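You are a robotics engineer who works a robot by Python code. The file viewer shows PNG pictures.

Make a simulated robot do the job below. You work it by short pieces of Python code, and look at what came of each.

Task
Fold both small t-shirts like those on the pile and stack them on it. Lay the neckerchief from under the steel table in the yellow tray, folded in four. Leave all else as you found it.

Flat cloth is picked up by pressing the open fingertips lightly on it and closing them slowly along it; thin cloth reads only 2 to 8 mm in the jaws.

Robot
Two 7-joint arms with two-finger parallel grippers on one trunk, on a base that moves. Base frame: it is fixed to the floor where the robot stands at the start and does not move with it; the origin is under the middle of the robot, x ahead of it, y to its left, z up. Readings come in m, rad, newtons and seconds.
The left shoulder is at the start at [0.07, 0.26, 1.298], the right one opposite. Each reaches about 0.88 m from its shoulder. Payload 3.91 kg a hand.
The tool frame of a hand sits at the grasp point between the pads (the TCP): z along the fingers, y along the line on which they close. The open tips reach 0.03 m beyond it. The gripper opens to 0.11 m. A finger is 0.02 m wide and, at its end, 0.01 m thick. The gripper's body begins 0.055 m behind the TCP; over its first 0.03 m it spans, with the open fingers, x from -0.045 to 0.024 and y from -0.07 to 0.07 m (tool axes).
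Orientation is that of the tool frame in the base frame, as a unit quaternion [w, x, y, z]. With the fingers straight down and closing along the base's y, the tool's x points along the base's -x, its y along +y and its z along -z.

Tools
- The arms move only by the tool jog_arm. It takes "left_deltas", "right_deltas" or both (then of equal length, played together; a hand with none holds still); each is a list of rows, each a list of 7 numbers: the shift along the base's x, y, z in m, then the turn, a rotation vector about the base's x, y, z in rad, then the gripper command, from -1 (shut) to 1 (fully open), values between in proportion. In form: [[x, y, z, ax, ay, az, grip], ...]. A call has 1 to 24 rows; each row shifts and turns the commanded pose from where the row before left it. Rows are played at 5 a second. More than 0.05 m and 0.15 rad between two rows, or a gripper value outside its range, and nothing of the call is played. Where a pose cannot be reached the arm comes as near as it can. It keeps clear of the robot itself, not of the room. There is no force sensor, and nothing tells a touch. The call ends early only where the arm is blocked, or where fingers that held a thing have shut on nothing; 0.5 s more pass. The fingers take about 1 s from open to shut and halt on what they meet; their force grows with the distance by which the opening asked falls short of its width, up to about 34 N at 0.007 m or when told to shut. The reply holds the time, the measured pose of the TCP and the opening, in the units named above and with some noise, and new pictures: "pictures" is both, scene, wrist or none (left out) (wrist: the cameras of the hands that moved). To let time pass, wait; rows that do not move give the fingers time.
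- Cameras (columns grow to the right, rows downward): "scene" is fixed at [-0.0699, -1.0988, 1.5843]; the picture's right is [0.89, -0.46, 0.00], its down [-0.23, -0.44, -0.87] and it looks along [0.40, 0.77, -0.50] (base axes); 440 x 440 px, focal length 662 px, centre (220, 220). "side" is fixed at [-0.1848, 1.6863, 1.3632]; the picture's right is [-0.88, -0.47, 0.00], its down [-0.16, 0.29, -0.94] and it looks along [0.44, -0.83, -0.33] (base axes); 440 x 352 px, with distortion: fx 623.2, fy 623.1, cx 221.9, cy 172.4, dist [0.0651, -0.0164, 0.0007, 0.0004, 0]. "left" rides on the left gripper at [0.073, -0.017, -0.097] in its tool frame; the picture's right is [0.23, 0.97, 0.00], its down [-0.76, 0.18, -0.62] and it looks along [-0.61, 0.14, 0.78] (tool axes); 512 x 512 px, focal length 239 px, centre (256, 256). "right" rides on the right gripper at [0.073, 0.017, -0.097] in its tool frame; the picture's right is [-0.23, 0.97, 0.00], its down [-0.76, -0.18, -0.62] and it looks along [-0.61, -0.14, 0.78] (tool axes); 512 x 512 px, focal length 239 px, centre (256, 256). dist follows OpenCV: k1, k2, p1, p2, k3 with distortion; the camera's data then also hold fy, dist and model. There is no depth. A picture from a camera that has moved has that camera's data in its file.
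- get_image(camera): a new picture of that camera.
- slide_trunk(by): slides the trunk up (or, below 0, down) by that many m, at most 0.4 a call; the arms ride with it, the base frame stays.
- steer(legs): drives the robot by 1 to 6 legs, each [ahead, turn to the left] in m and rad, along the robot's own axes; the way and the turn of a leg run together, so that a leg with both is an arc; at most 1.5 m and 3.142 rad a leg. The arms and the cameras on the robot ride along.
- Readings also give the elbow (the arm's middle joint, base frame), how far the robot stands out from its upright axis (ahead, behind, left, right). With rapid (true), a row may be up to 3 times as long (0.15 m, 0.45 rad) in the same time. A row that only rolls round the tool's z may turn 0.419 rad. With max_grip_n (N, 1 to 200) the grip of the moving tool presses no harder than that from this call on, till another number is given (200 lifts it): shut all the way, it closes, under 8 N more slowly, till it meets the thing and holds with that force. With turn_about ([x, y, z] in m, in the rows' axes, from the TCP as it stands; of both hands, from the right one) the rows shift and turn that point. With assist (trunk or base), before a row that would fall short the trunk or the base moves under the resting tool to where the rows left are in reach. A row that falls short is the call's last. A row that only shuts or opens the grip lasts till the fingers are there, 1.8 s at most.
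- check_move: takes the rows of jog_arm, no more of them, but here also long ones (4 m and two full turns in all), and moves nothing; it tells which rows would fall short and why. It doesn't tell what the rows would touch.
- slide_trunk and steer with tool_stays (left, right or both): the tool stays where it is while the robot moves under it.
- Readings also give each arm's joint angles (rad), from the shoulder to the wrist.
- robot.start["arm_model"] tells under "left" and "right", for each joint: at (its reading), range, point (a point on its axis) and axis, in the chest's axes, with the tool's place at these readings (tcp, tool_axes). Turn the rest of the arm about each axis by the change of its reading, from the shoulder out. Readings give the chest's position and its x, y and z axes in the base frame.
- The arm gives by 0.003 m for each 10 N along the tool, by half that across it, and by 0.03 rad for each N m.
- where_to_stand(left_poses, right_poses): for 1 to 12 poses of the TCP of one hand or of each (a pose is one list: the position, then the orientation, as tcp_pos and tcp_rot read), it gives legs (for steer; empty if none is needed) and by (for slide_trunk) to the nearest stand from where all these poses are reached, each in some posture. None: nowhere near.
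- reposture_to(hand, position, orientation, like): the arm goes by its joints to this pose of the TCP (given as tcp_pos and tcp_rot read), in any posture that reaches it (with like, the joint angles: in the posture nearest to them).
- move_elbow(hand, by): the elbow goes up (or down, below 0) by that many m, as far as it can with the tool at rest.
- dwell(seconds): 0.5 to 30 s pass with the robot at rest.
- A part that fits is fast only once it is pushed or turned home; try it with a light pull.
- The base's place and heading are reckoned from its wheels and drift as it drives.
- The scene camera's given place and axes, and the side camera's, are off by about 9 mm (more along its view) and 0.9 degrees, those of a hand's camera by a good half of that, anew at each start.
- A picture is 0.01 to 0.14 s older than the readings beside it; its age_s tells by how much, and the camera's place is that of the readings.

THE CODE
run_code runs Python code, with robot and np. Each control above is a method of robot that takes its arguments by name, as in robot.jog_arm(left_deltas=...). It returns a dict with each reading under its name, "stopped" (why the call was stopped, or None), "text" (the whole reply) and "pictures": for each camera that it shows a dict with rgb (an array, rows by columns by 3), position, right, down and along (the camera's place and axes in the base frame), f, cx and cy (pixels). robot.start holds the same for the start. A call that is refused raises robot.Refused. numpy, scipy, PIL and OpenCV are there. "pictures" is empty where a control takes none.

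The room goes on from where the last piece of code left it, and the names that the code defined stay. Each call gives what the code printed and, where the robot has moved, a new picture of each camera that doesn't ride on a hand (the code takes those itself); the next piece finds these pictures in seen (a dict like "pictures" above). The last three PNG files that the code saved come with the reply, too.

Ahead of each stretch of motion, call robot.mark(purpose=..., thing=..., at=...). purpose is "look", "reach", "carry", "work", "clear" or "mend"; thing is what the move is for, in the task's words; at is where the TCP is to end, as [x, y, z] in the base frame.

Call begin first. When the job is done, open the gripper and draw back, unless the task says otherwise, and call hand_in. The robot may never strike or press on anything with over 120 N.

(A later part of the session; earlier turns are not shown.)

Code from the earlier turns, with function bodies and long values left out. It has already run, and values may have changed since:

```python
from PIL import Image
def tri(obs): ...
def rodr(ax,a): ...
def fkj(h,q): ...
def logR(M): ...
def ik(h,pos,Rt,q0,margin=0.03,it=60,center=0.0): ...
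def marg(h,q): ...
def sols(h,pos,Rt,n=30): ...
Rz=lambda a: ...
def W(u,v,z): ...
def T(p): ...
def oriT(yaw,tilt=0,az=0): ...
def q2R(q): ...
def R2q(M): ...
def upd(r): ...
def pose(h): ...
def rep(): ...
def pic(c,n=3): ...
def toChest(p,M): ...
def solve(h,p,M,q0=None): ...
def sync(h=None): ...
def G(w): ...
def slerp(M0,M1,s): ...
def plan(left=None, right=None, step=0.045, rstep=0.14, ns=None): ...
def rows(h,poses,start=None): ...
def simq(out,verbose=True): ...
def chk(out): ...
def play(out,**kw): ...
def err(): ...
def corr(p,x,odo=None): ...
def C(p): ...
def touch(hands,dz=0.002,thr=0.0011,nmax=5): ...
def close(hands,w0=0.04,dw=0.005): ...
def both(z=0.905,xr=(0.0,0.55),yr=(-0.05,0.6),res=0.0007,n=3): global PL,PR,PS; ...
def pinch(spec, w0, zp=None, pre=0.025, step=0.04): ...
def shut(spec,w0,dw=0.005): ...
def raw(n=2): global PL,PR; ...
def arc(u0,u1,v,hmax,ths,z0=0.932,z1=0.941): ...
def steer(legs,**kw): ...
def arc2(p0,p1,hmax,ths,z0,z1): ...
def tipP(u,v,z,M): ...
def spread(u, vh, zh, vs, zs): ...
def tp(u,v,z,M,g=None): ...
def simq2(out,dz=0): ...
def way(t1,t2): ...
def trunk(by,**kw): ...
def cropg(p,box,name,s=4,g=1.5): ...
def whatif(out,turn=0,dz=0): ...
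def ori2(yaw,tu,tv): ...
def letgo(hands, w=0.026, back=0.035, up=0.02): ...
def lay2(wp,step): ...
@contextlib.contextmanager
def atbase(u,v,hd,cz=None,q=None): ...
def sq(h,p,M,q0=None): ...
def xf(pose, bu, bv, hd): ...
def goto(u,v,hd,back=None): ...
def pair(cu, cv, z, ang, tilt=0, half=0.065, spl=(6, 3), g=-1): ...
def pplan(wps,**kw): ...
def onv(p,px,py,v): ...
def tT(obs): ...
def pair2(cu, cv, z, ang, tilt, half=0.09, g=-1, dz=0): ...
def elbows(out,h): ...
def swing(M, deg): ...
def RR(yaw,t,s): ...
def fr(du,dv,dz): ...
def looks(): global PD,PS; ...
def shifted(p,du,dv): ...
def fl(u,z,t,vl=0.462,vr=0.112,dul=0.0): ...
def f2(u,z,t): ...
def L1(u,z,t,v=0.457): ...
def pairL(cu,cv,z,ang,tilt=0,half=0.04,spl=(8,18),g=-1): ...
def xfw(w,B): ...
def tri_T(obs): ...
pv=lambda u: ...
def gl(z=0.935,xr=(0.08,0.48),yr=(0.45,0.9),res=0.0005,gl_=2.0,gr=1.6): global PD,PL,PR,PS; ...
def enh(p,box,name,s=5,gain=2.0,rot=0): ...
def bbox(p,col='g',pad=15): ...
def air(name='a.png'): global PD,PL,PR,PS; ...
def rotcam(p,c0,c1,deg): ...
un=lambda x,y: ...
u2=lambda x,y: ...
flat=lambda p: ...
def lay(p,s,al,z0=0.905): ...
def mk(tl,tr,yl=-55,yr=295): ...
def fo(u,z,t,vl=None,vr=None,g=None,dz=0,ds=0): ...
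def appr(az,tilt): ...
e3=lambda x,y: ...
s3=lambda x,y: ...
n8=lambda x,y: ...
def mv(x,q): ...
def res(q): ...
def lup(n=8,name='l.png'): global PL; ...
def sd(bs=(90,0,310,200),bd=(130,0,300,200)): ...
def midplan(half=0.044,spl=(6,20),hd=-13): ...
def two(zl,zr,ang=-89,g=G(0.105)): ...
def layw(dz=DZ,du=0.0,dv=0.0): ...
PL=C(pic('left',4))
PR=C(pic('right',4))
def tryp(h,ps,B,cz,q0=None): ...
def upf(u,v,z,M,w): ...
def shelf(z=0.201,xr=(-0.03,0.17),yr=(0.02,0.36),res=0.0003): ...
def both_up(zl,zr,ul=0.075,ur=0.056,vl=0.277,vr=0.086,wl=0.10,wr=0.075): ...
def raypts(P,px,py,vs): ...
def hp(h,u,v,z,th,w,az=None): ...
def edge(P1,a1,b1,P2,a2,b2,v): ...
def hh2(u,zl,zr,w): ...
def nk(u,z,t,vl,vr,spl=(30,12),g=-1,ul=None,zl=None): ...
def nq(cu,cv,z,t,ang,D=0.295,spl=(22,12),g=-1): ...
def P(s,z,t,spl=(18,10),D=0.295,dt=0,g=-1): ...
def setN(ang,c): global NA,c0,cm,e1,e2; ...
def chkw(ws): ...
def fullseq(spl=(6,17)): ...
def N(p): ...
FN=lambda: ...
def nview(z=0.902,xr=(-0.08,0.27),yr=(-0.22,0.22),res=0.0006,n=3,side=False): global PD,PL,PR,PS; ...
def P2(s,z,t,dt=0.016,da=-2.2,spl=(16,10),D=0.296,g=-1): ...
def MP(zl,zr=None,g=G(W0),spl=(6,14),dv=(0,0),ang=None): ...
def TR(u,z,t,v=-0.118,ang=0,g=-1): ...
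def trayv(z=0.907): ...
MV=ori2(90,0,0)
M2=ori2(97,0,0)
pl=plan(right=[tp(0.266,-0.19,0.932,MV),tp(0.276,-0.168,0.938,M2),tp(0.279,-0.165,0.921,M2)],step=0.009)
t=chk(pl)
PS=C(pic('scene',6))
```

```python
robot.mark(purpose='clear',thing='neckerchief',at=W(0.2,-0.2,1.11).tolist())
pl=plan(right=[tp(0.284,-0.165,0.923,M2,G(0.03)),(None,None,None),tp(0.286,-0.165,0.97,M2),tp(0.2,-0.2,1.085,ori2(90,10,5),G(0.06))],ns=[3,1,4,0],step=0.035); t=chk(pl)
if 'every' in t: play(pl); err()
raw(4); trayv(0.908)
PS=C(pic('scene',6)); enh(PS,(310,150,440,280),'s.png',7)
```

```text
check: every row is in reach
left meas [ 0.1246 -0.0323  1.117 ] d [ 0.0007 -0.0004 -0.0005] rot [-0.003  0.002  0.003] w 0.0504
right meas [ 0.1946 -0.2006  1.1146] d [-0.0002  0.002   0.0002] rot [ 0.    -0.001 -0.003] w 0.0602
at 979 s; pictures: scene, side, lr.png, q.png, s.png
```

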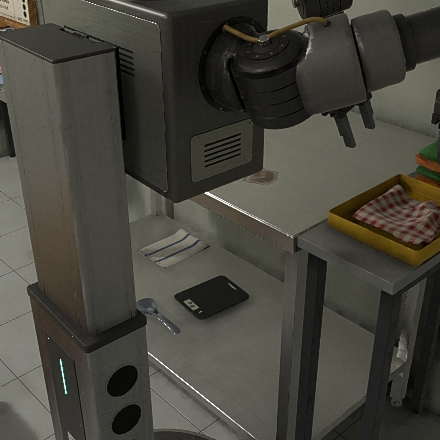

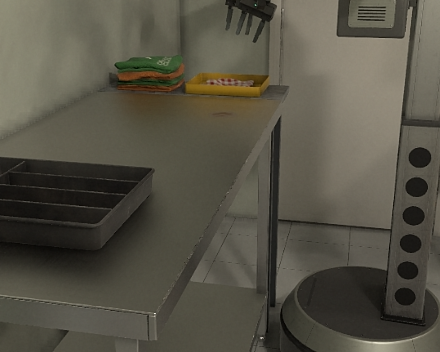

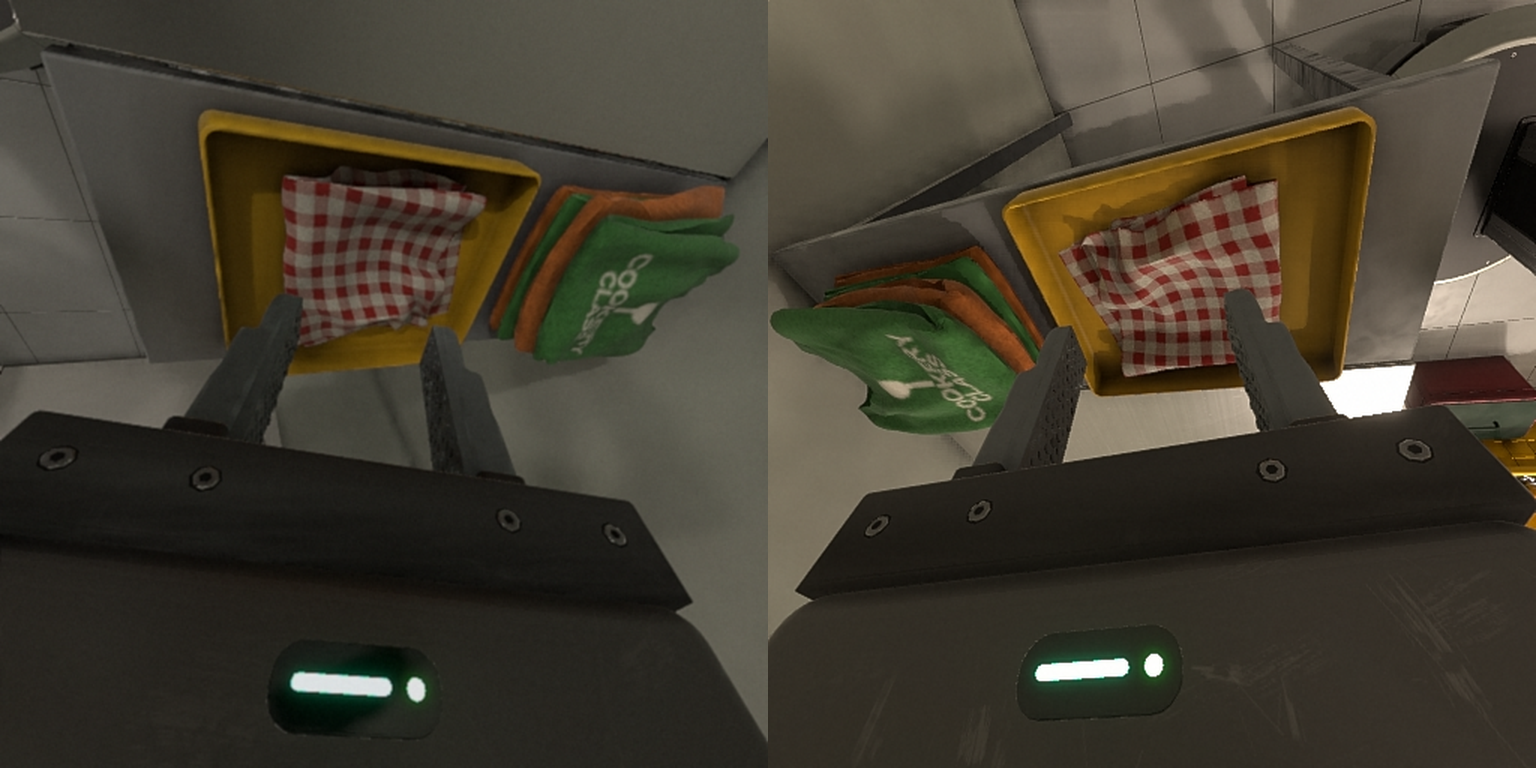

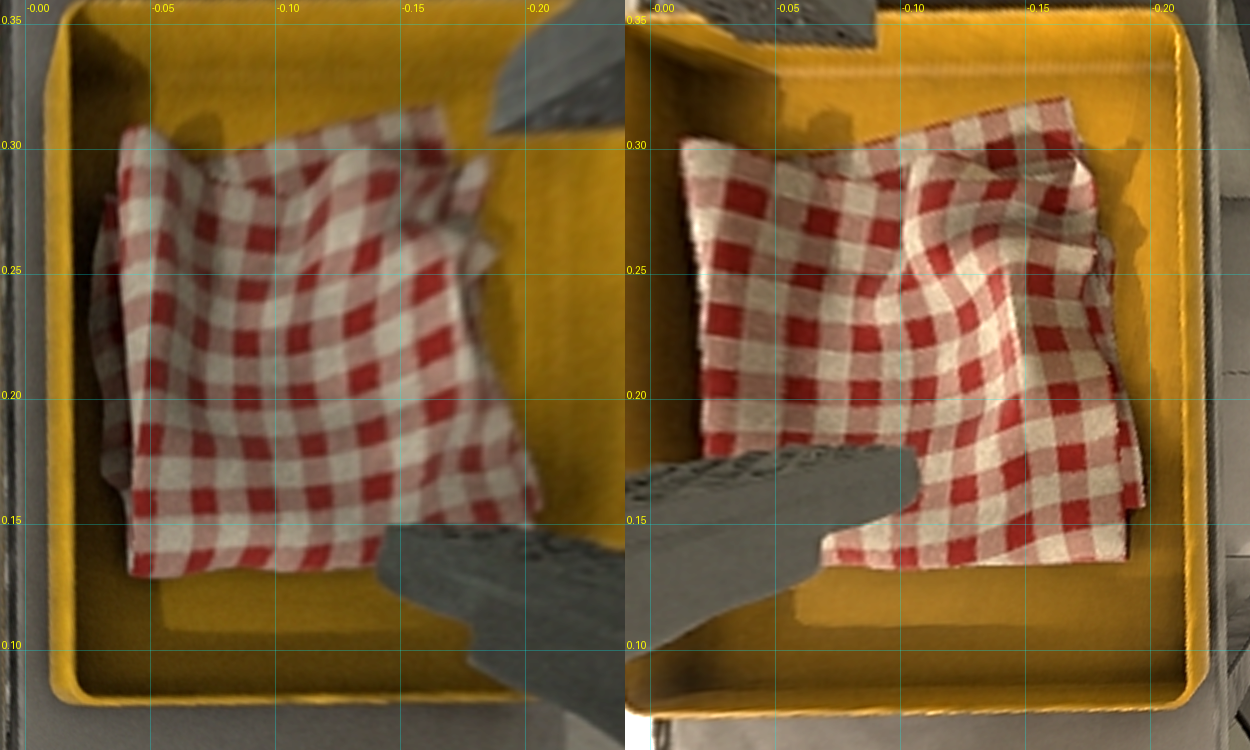

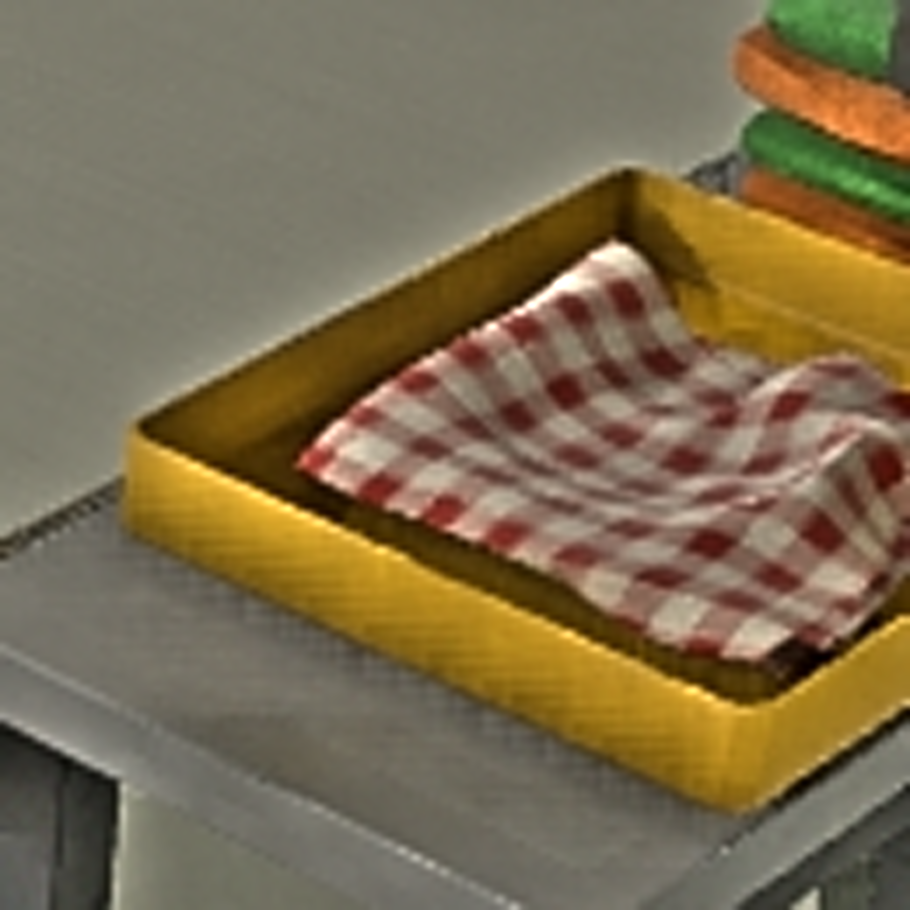

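```python
enh(PL,(175,100,340,245),'l.png',7); enh(PR,(180,105,355,265),'r.png',7)
PD=C(pic('side',8)); enh(PD,(105,45,285,105),'d.png',8)
```

```text
at 979 s; pictures: l.png, r.png, d.png
```

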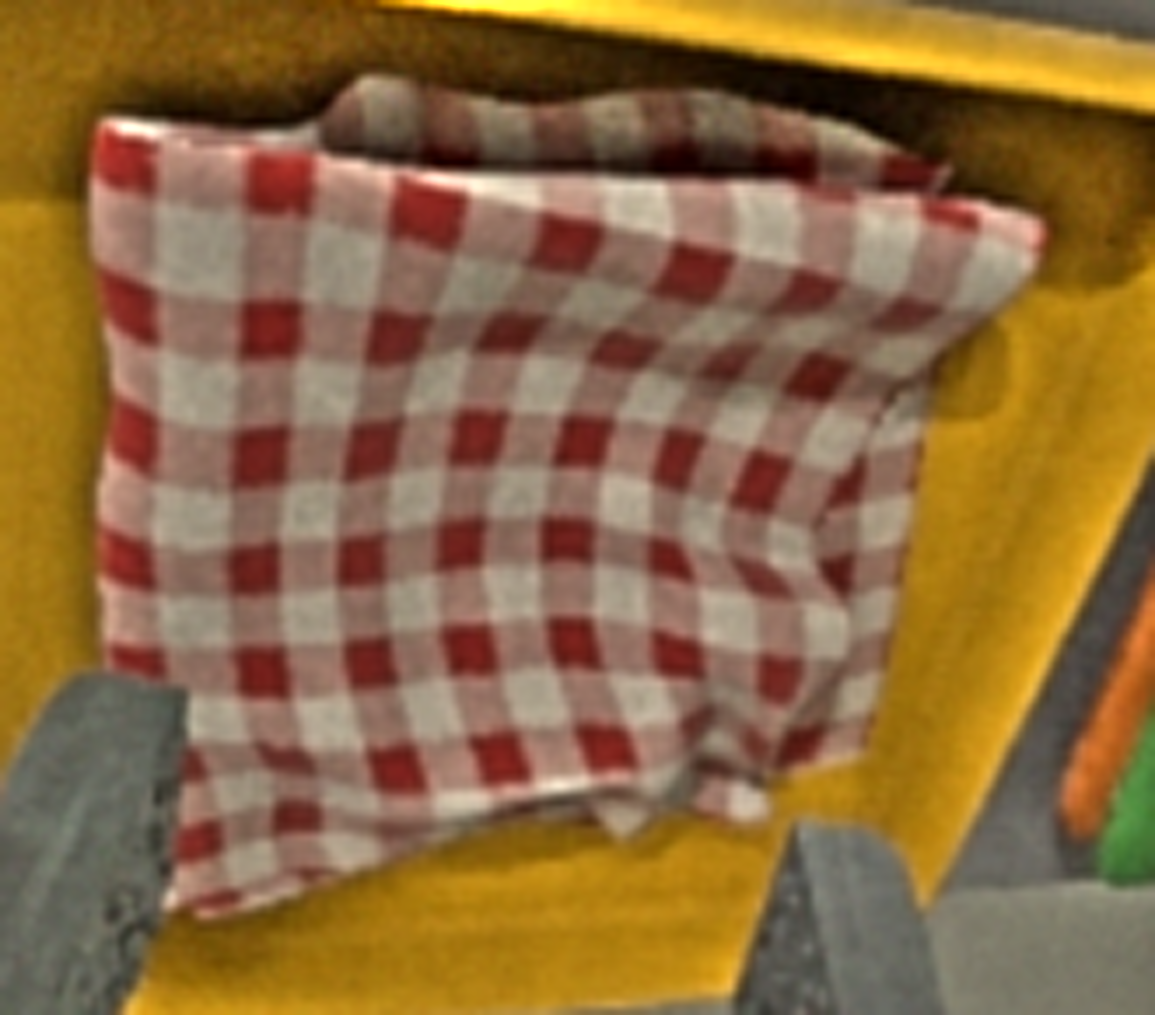

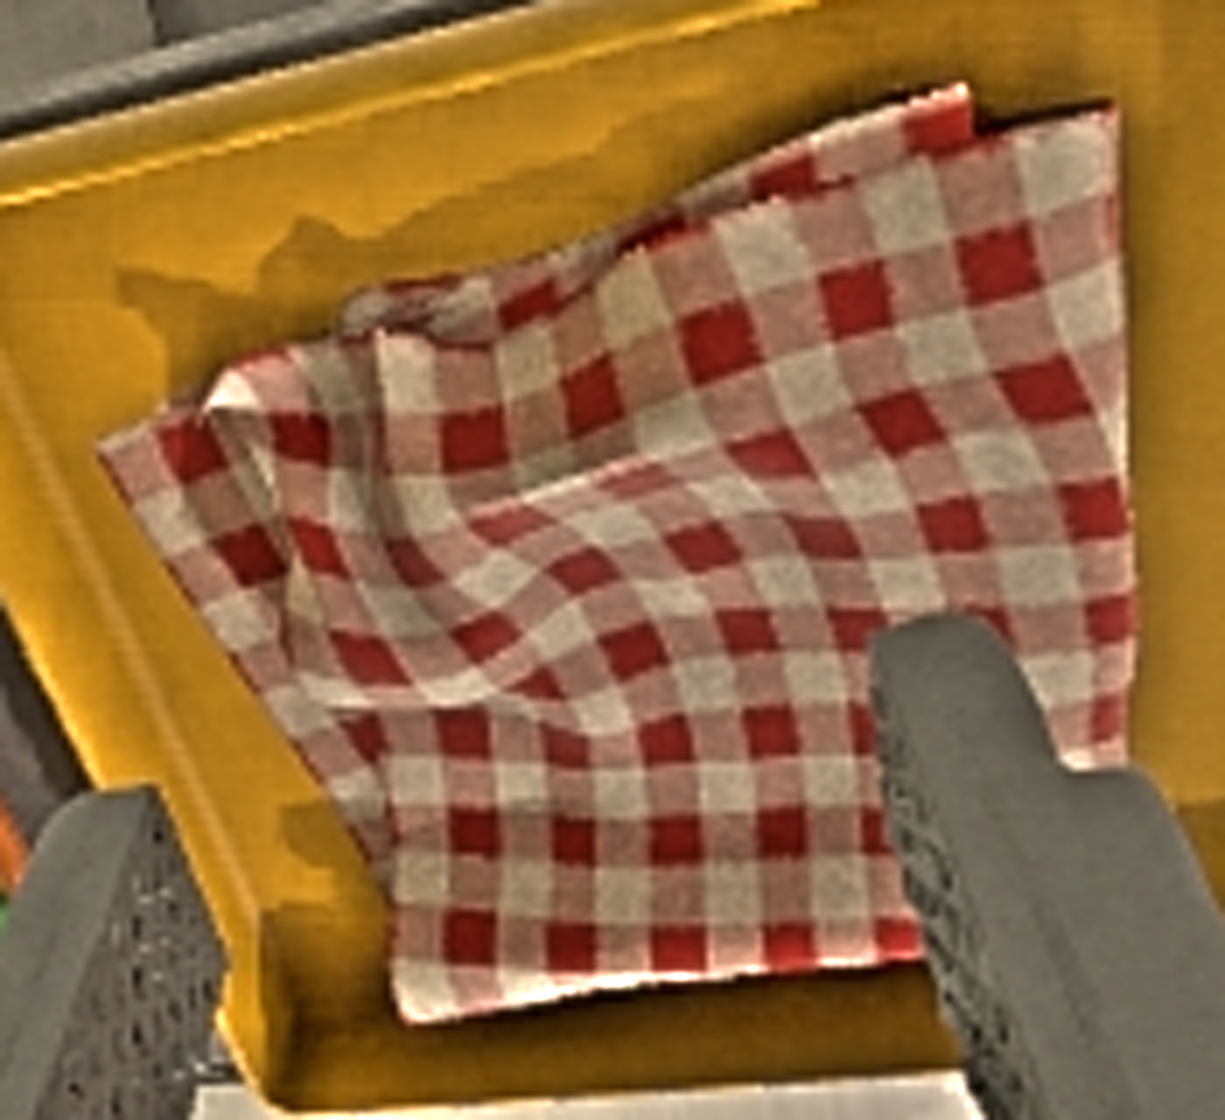

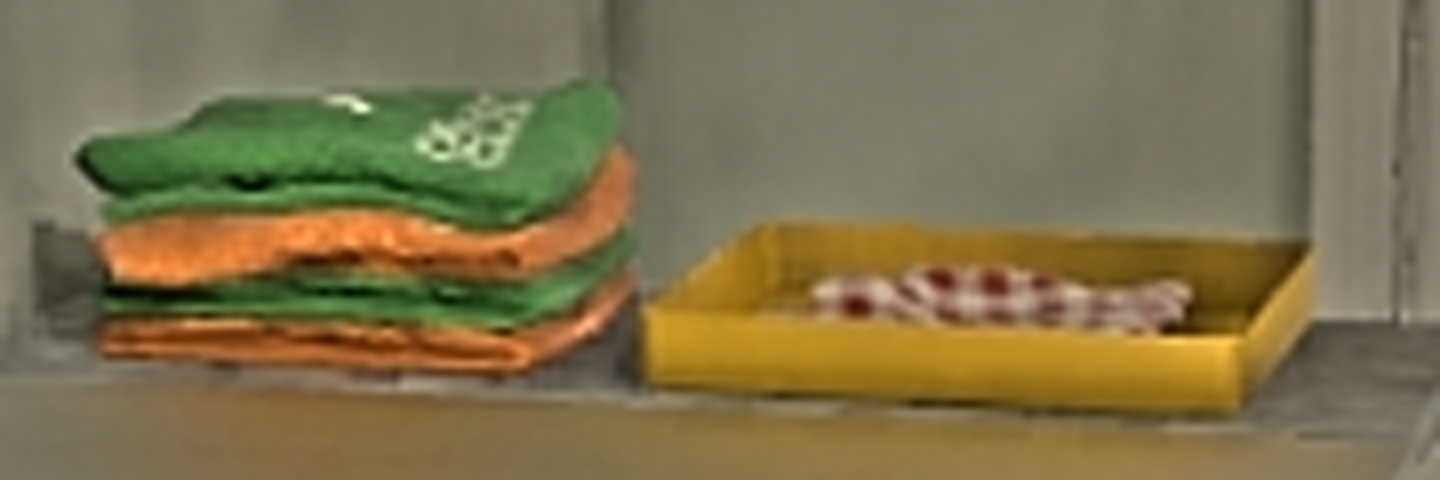

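```python
L_=lambda x,y:(PL,175+x/7,100+y/7); R_=lambda x,y:(PR,180+x/7,105+y/7)
for nm,a,b in[('crest',(605,748),(520,522)),('crest2',(500,757),(635,478)),('far hump',(780,678),(365,655)),('tube end',(1035,235),(410,1010)),('top corner',(765,812),(205,405)),('2nd corner',(865,750),(100,445)),('middle',(462,545),(748,627)),('inner fold',(195,915),(968,85))]:
    print(nm,tT([L_(*a),R_(*b)]))
```

```text
crest (array([ 0.237, -0.148,  0.926]), [0.0009, 0.0009])
crest2 (array([ 0.215, -0.151,  0.923]), [0.0015, 0.0015])
far hump (array([ 0.272, -0.128,  0.929]), [0.0011, 0.0011])
tube end (array([ 0.292, -0.035,  0.928]), [0.0008, 0.0008])
top corner (array([ 0.291, -0.175,  0.917]), [0.0012, 0.0012])
2nd corner (array([ 0.321, -0.166,  0.905]), [0.0004, 0.0004])
middle (array([ 0.203, -0.111,  0.908]), [0.0009, 0.0009])
inner fold (array([ 0.156, -0.2  ,  0.914]), [0.0016, 0.0016])
at 979 s; pictures: none, as the robot has not moved
```

```python
robot.mark(purpose='clear',thing='neckerchief',at=W(0.09,-0.1,1.19).tolist())
ws=[{'left':tp(0.09,0.03,1.16,ori2(-90,14,-4),1.0),'right':tp(0.11,-0.22,1.16,ori2(90,8,4),1.0)}]
pl=pplan(ws,step=0.03,ns=[5]); t=chk(pl)
if 'every' in t: play(pl); rep()
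PS=C(pic('scene',4));PD=C(pic('side',4))
s0=robot.start['pictures']; 
im=Image.new('RGB',(1760,1584))
f=lambda a,s:Image.fromarray(np.clip(a.astype(float)*1.4,0,255).astype(np.uint8)).resize(s,Image.LANCZOS)
im.paste(f(s0['scene']['rgb'],(880,880)),(0,0)); im.paste(f(PS['rgb'],(880,880)),(880,0))
if 'side' in s0: im.paste(f(s0['side']['rgb'],(880,704)),(0,880))
im.paste(f(PD['rgb'],(880,704)),(880,880)); im.save('cmp.png')
raw(3)
```

```text
check: every row is in reach
t 980.0 base T [-0.308  0.091] hd -0.037 chest z 1.322
left [0.0827 0.0321 1.1883] w 0.1095 q [ 2.17 -0.11 -1.73  2.04 -1.18  0.18  2.22] elb [0.08 0.27 1.53]
right [ 0.105  -0.2206  1.1892] w 0.1098 q [ 2.23  0.87 -1.96  2.32 -1.28  0.26  1.4 ] elb [-0.04 -0.45  1.48]
at 980 s; pictures: scene, side, cmp.png, lr.png
```

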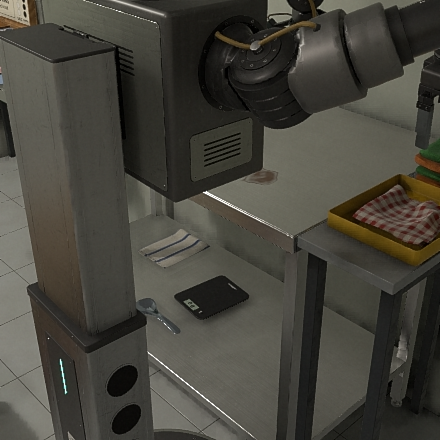

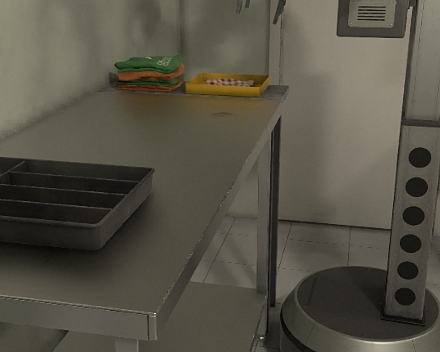

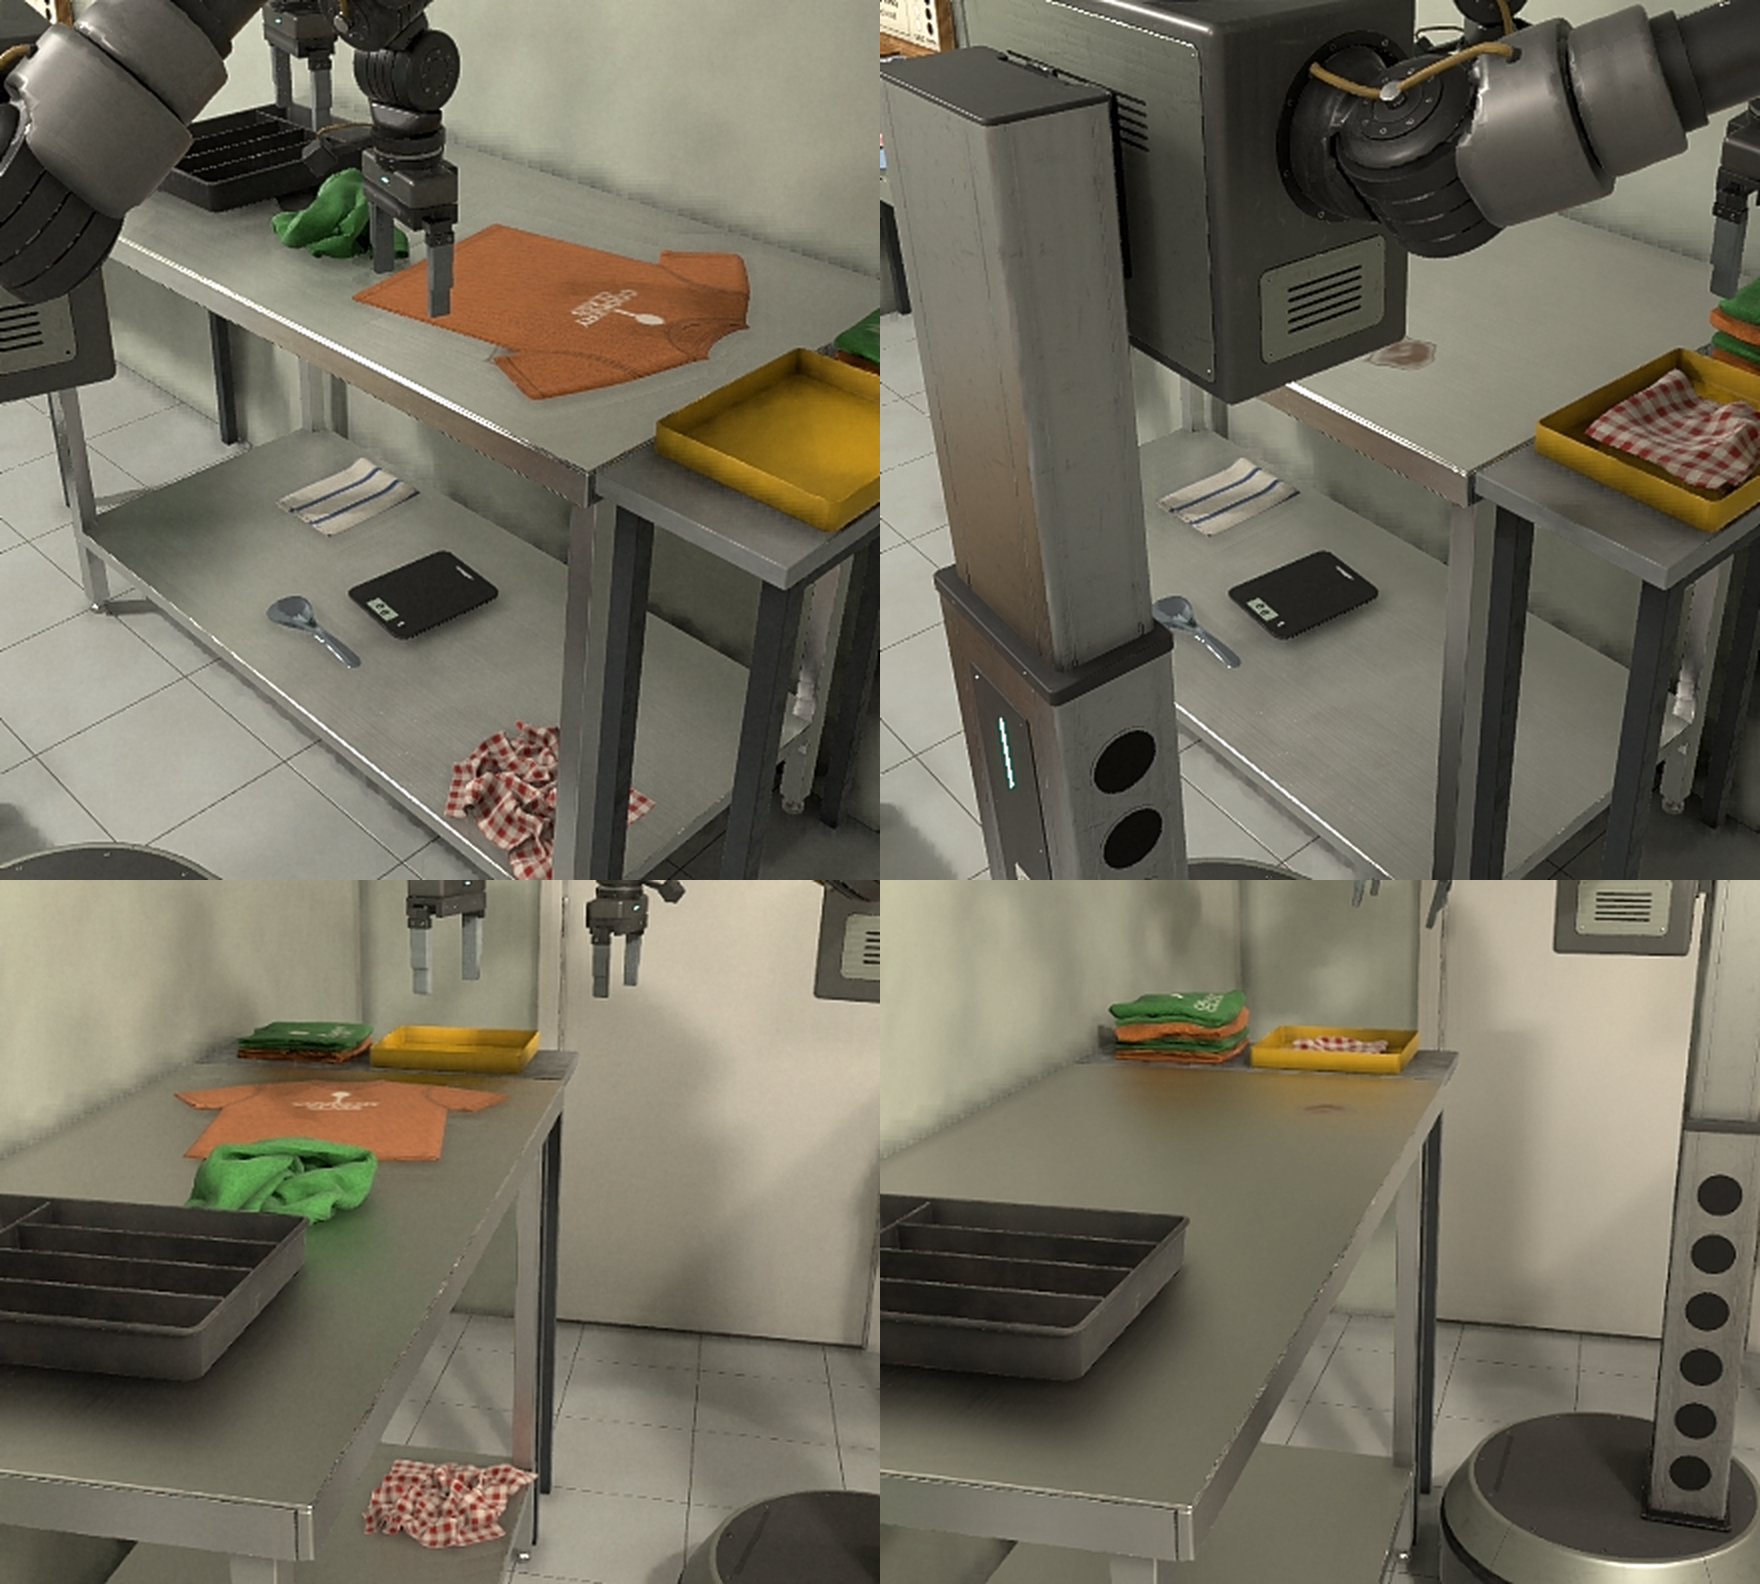

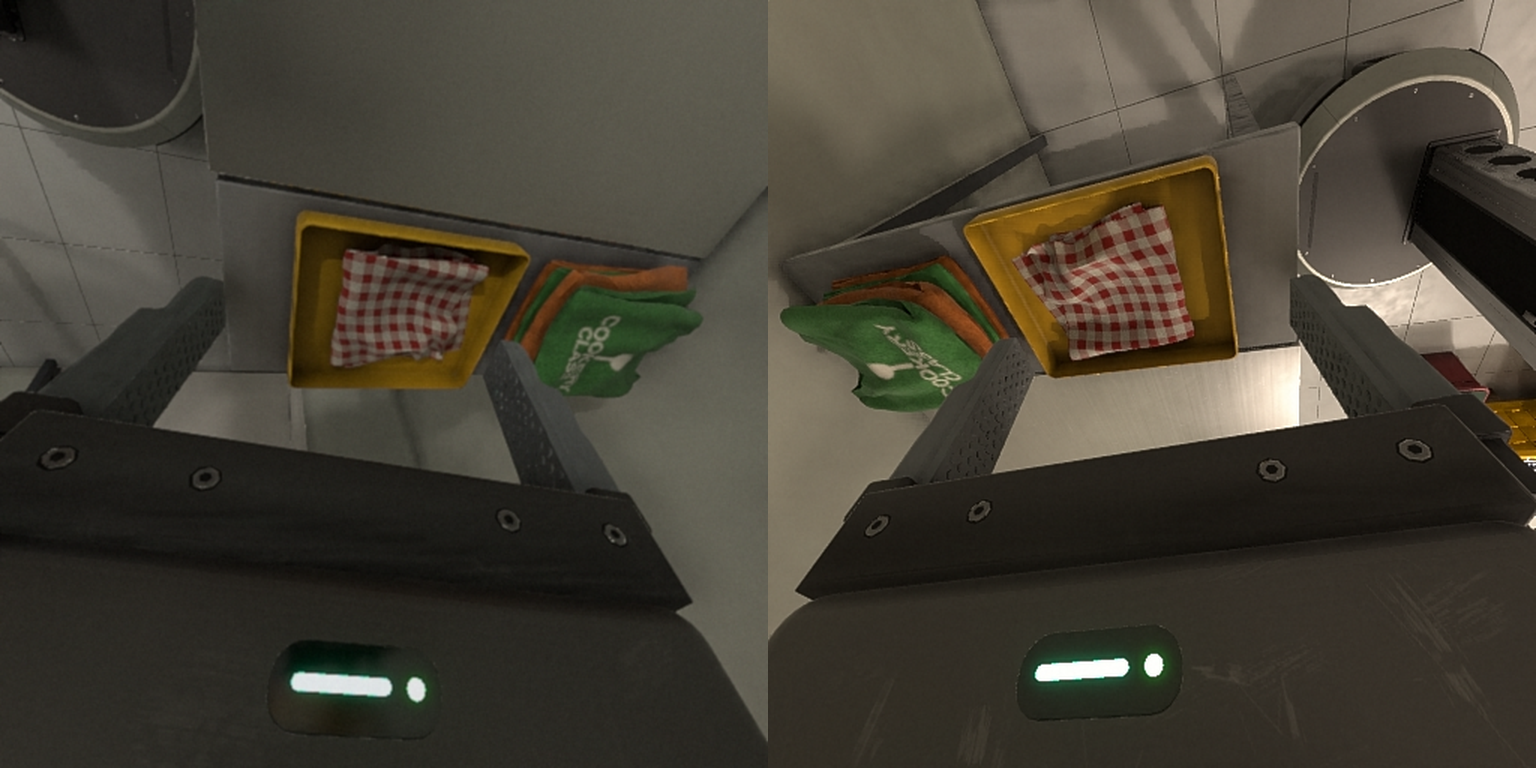

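Request:
hand_in()

```text
Handed in.
```

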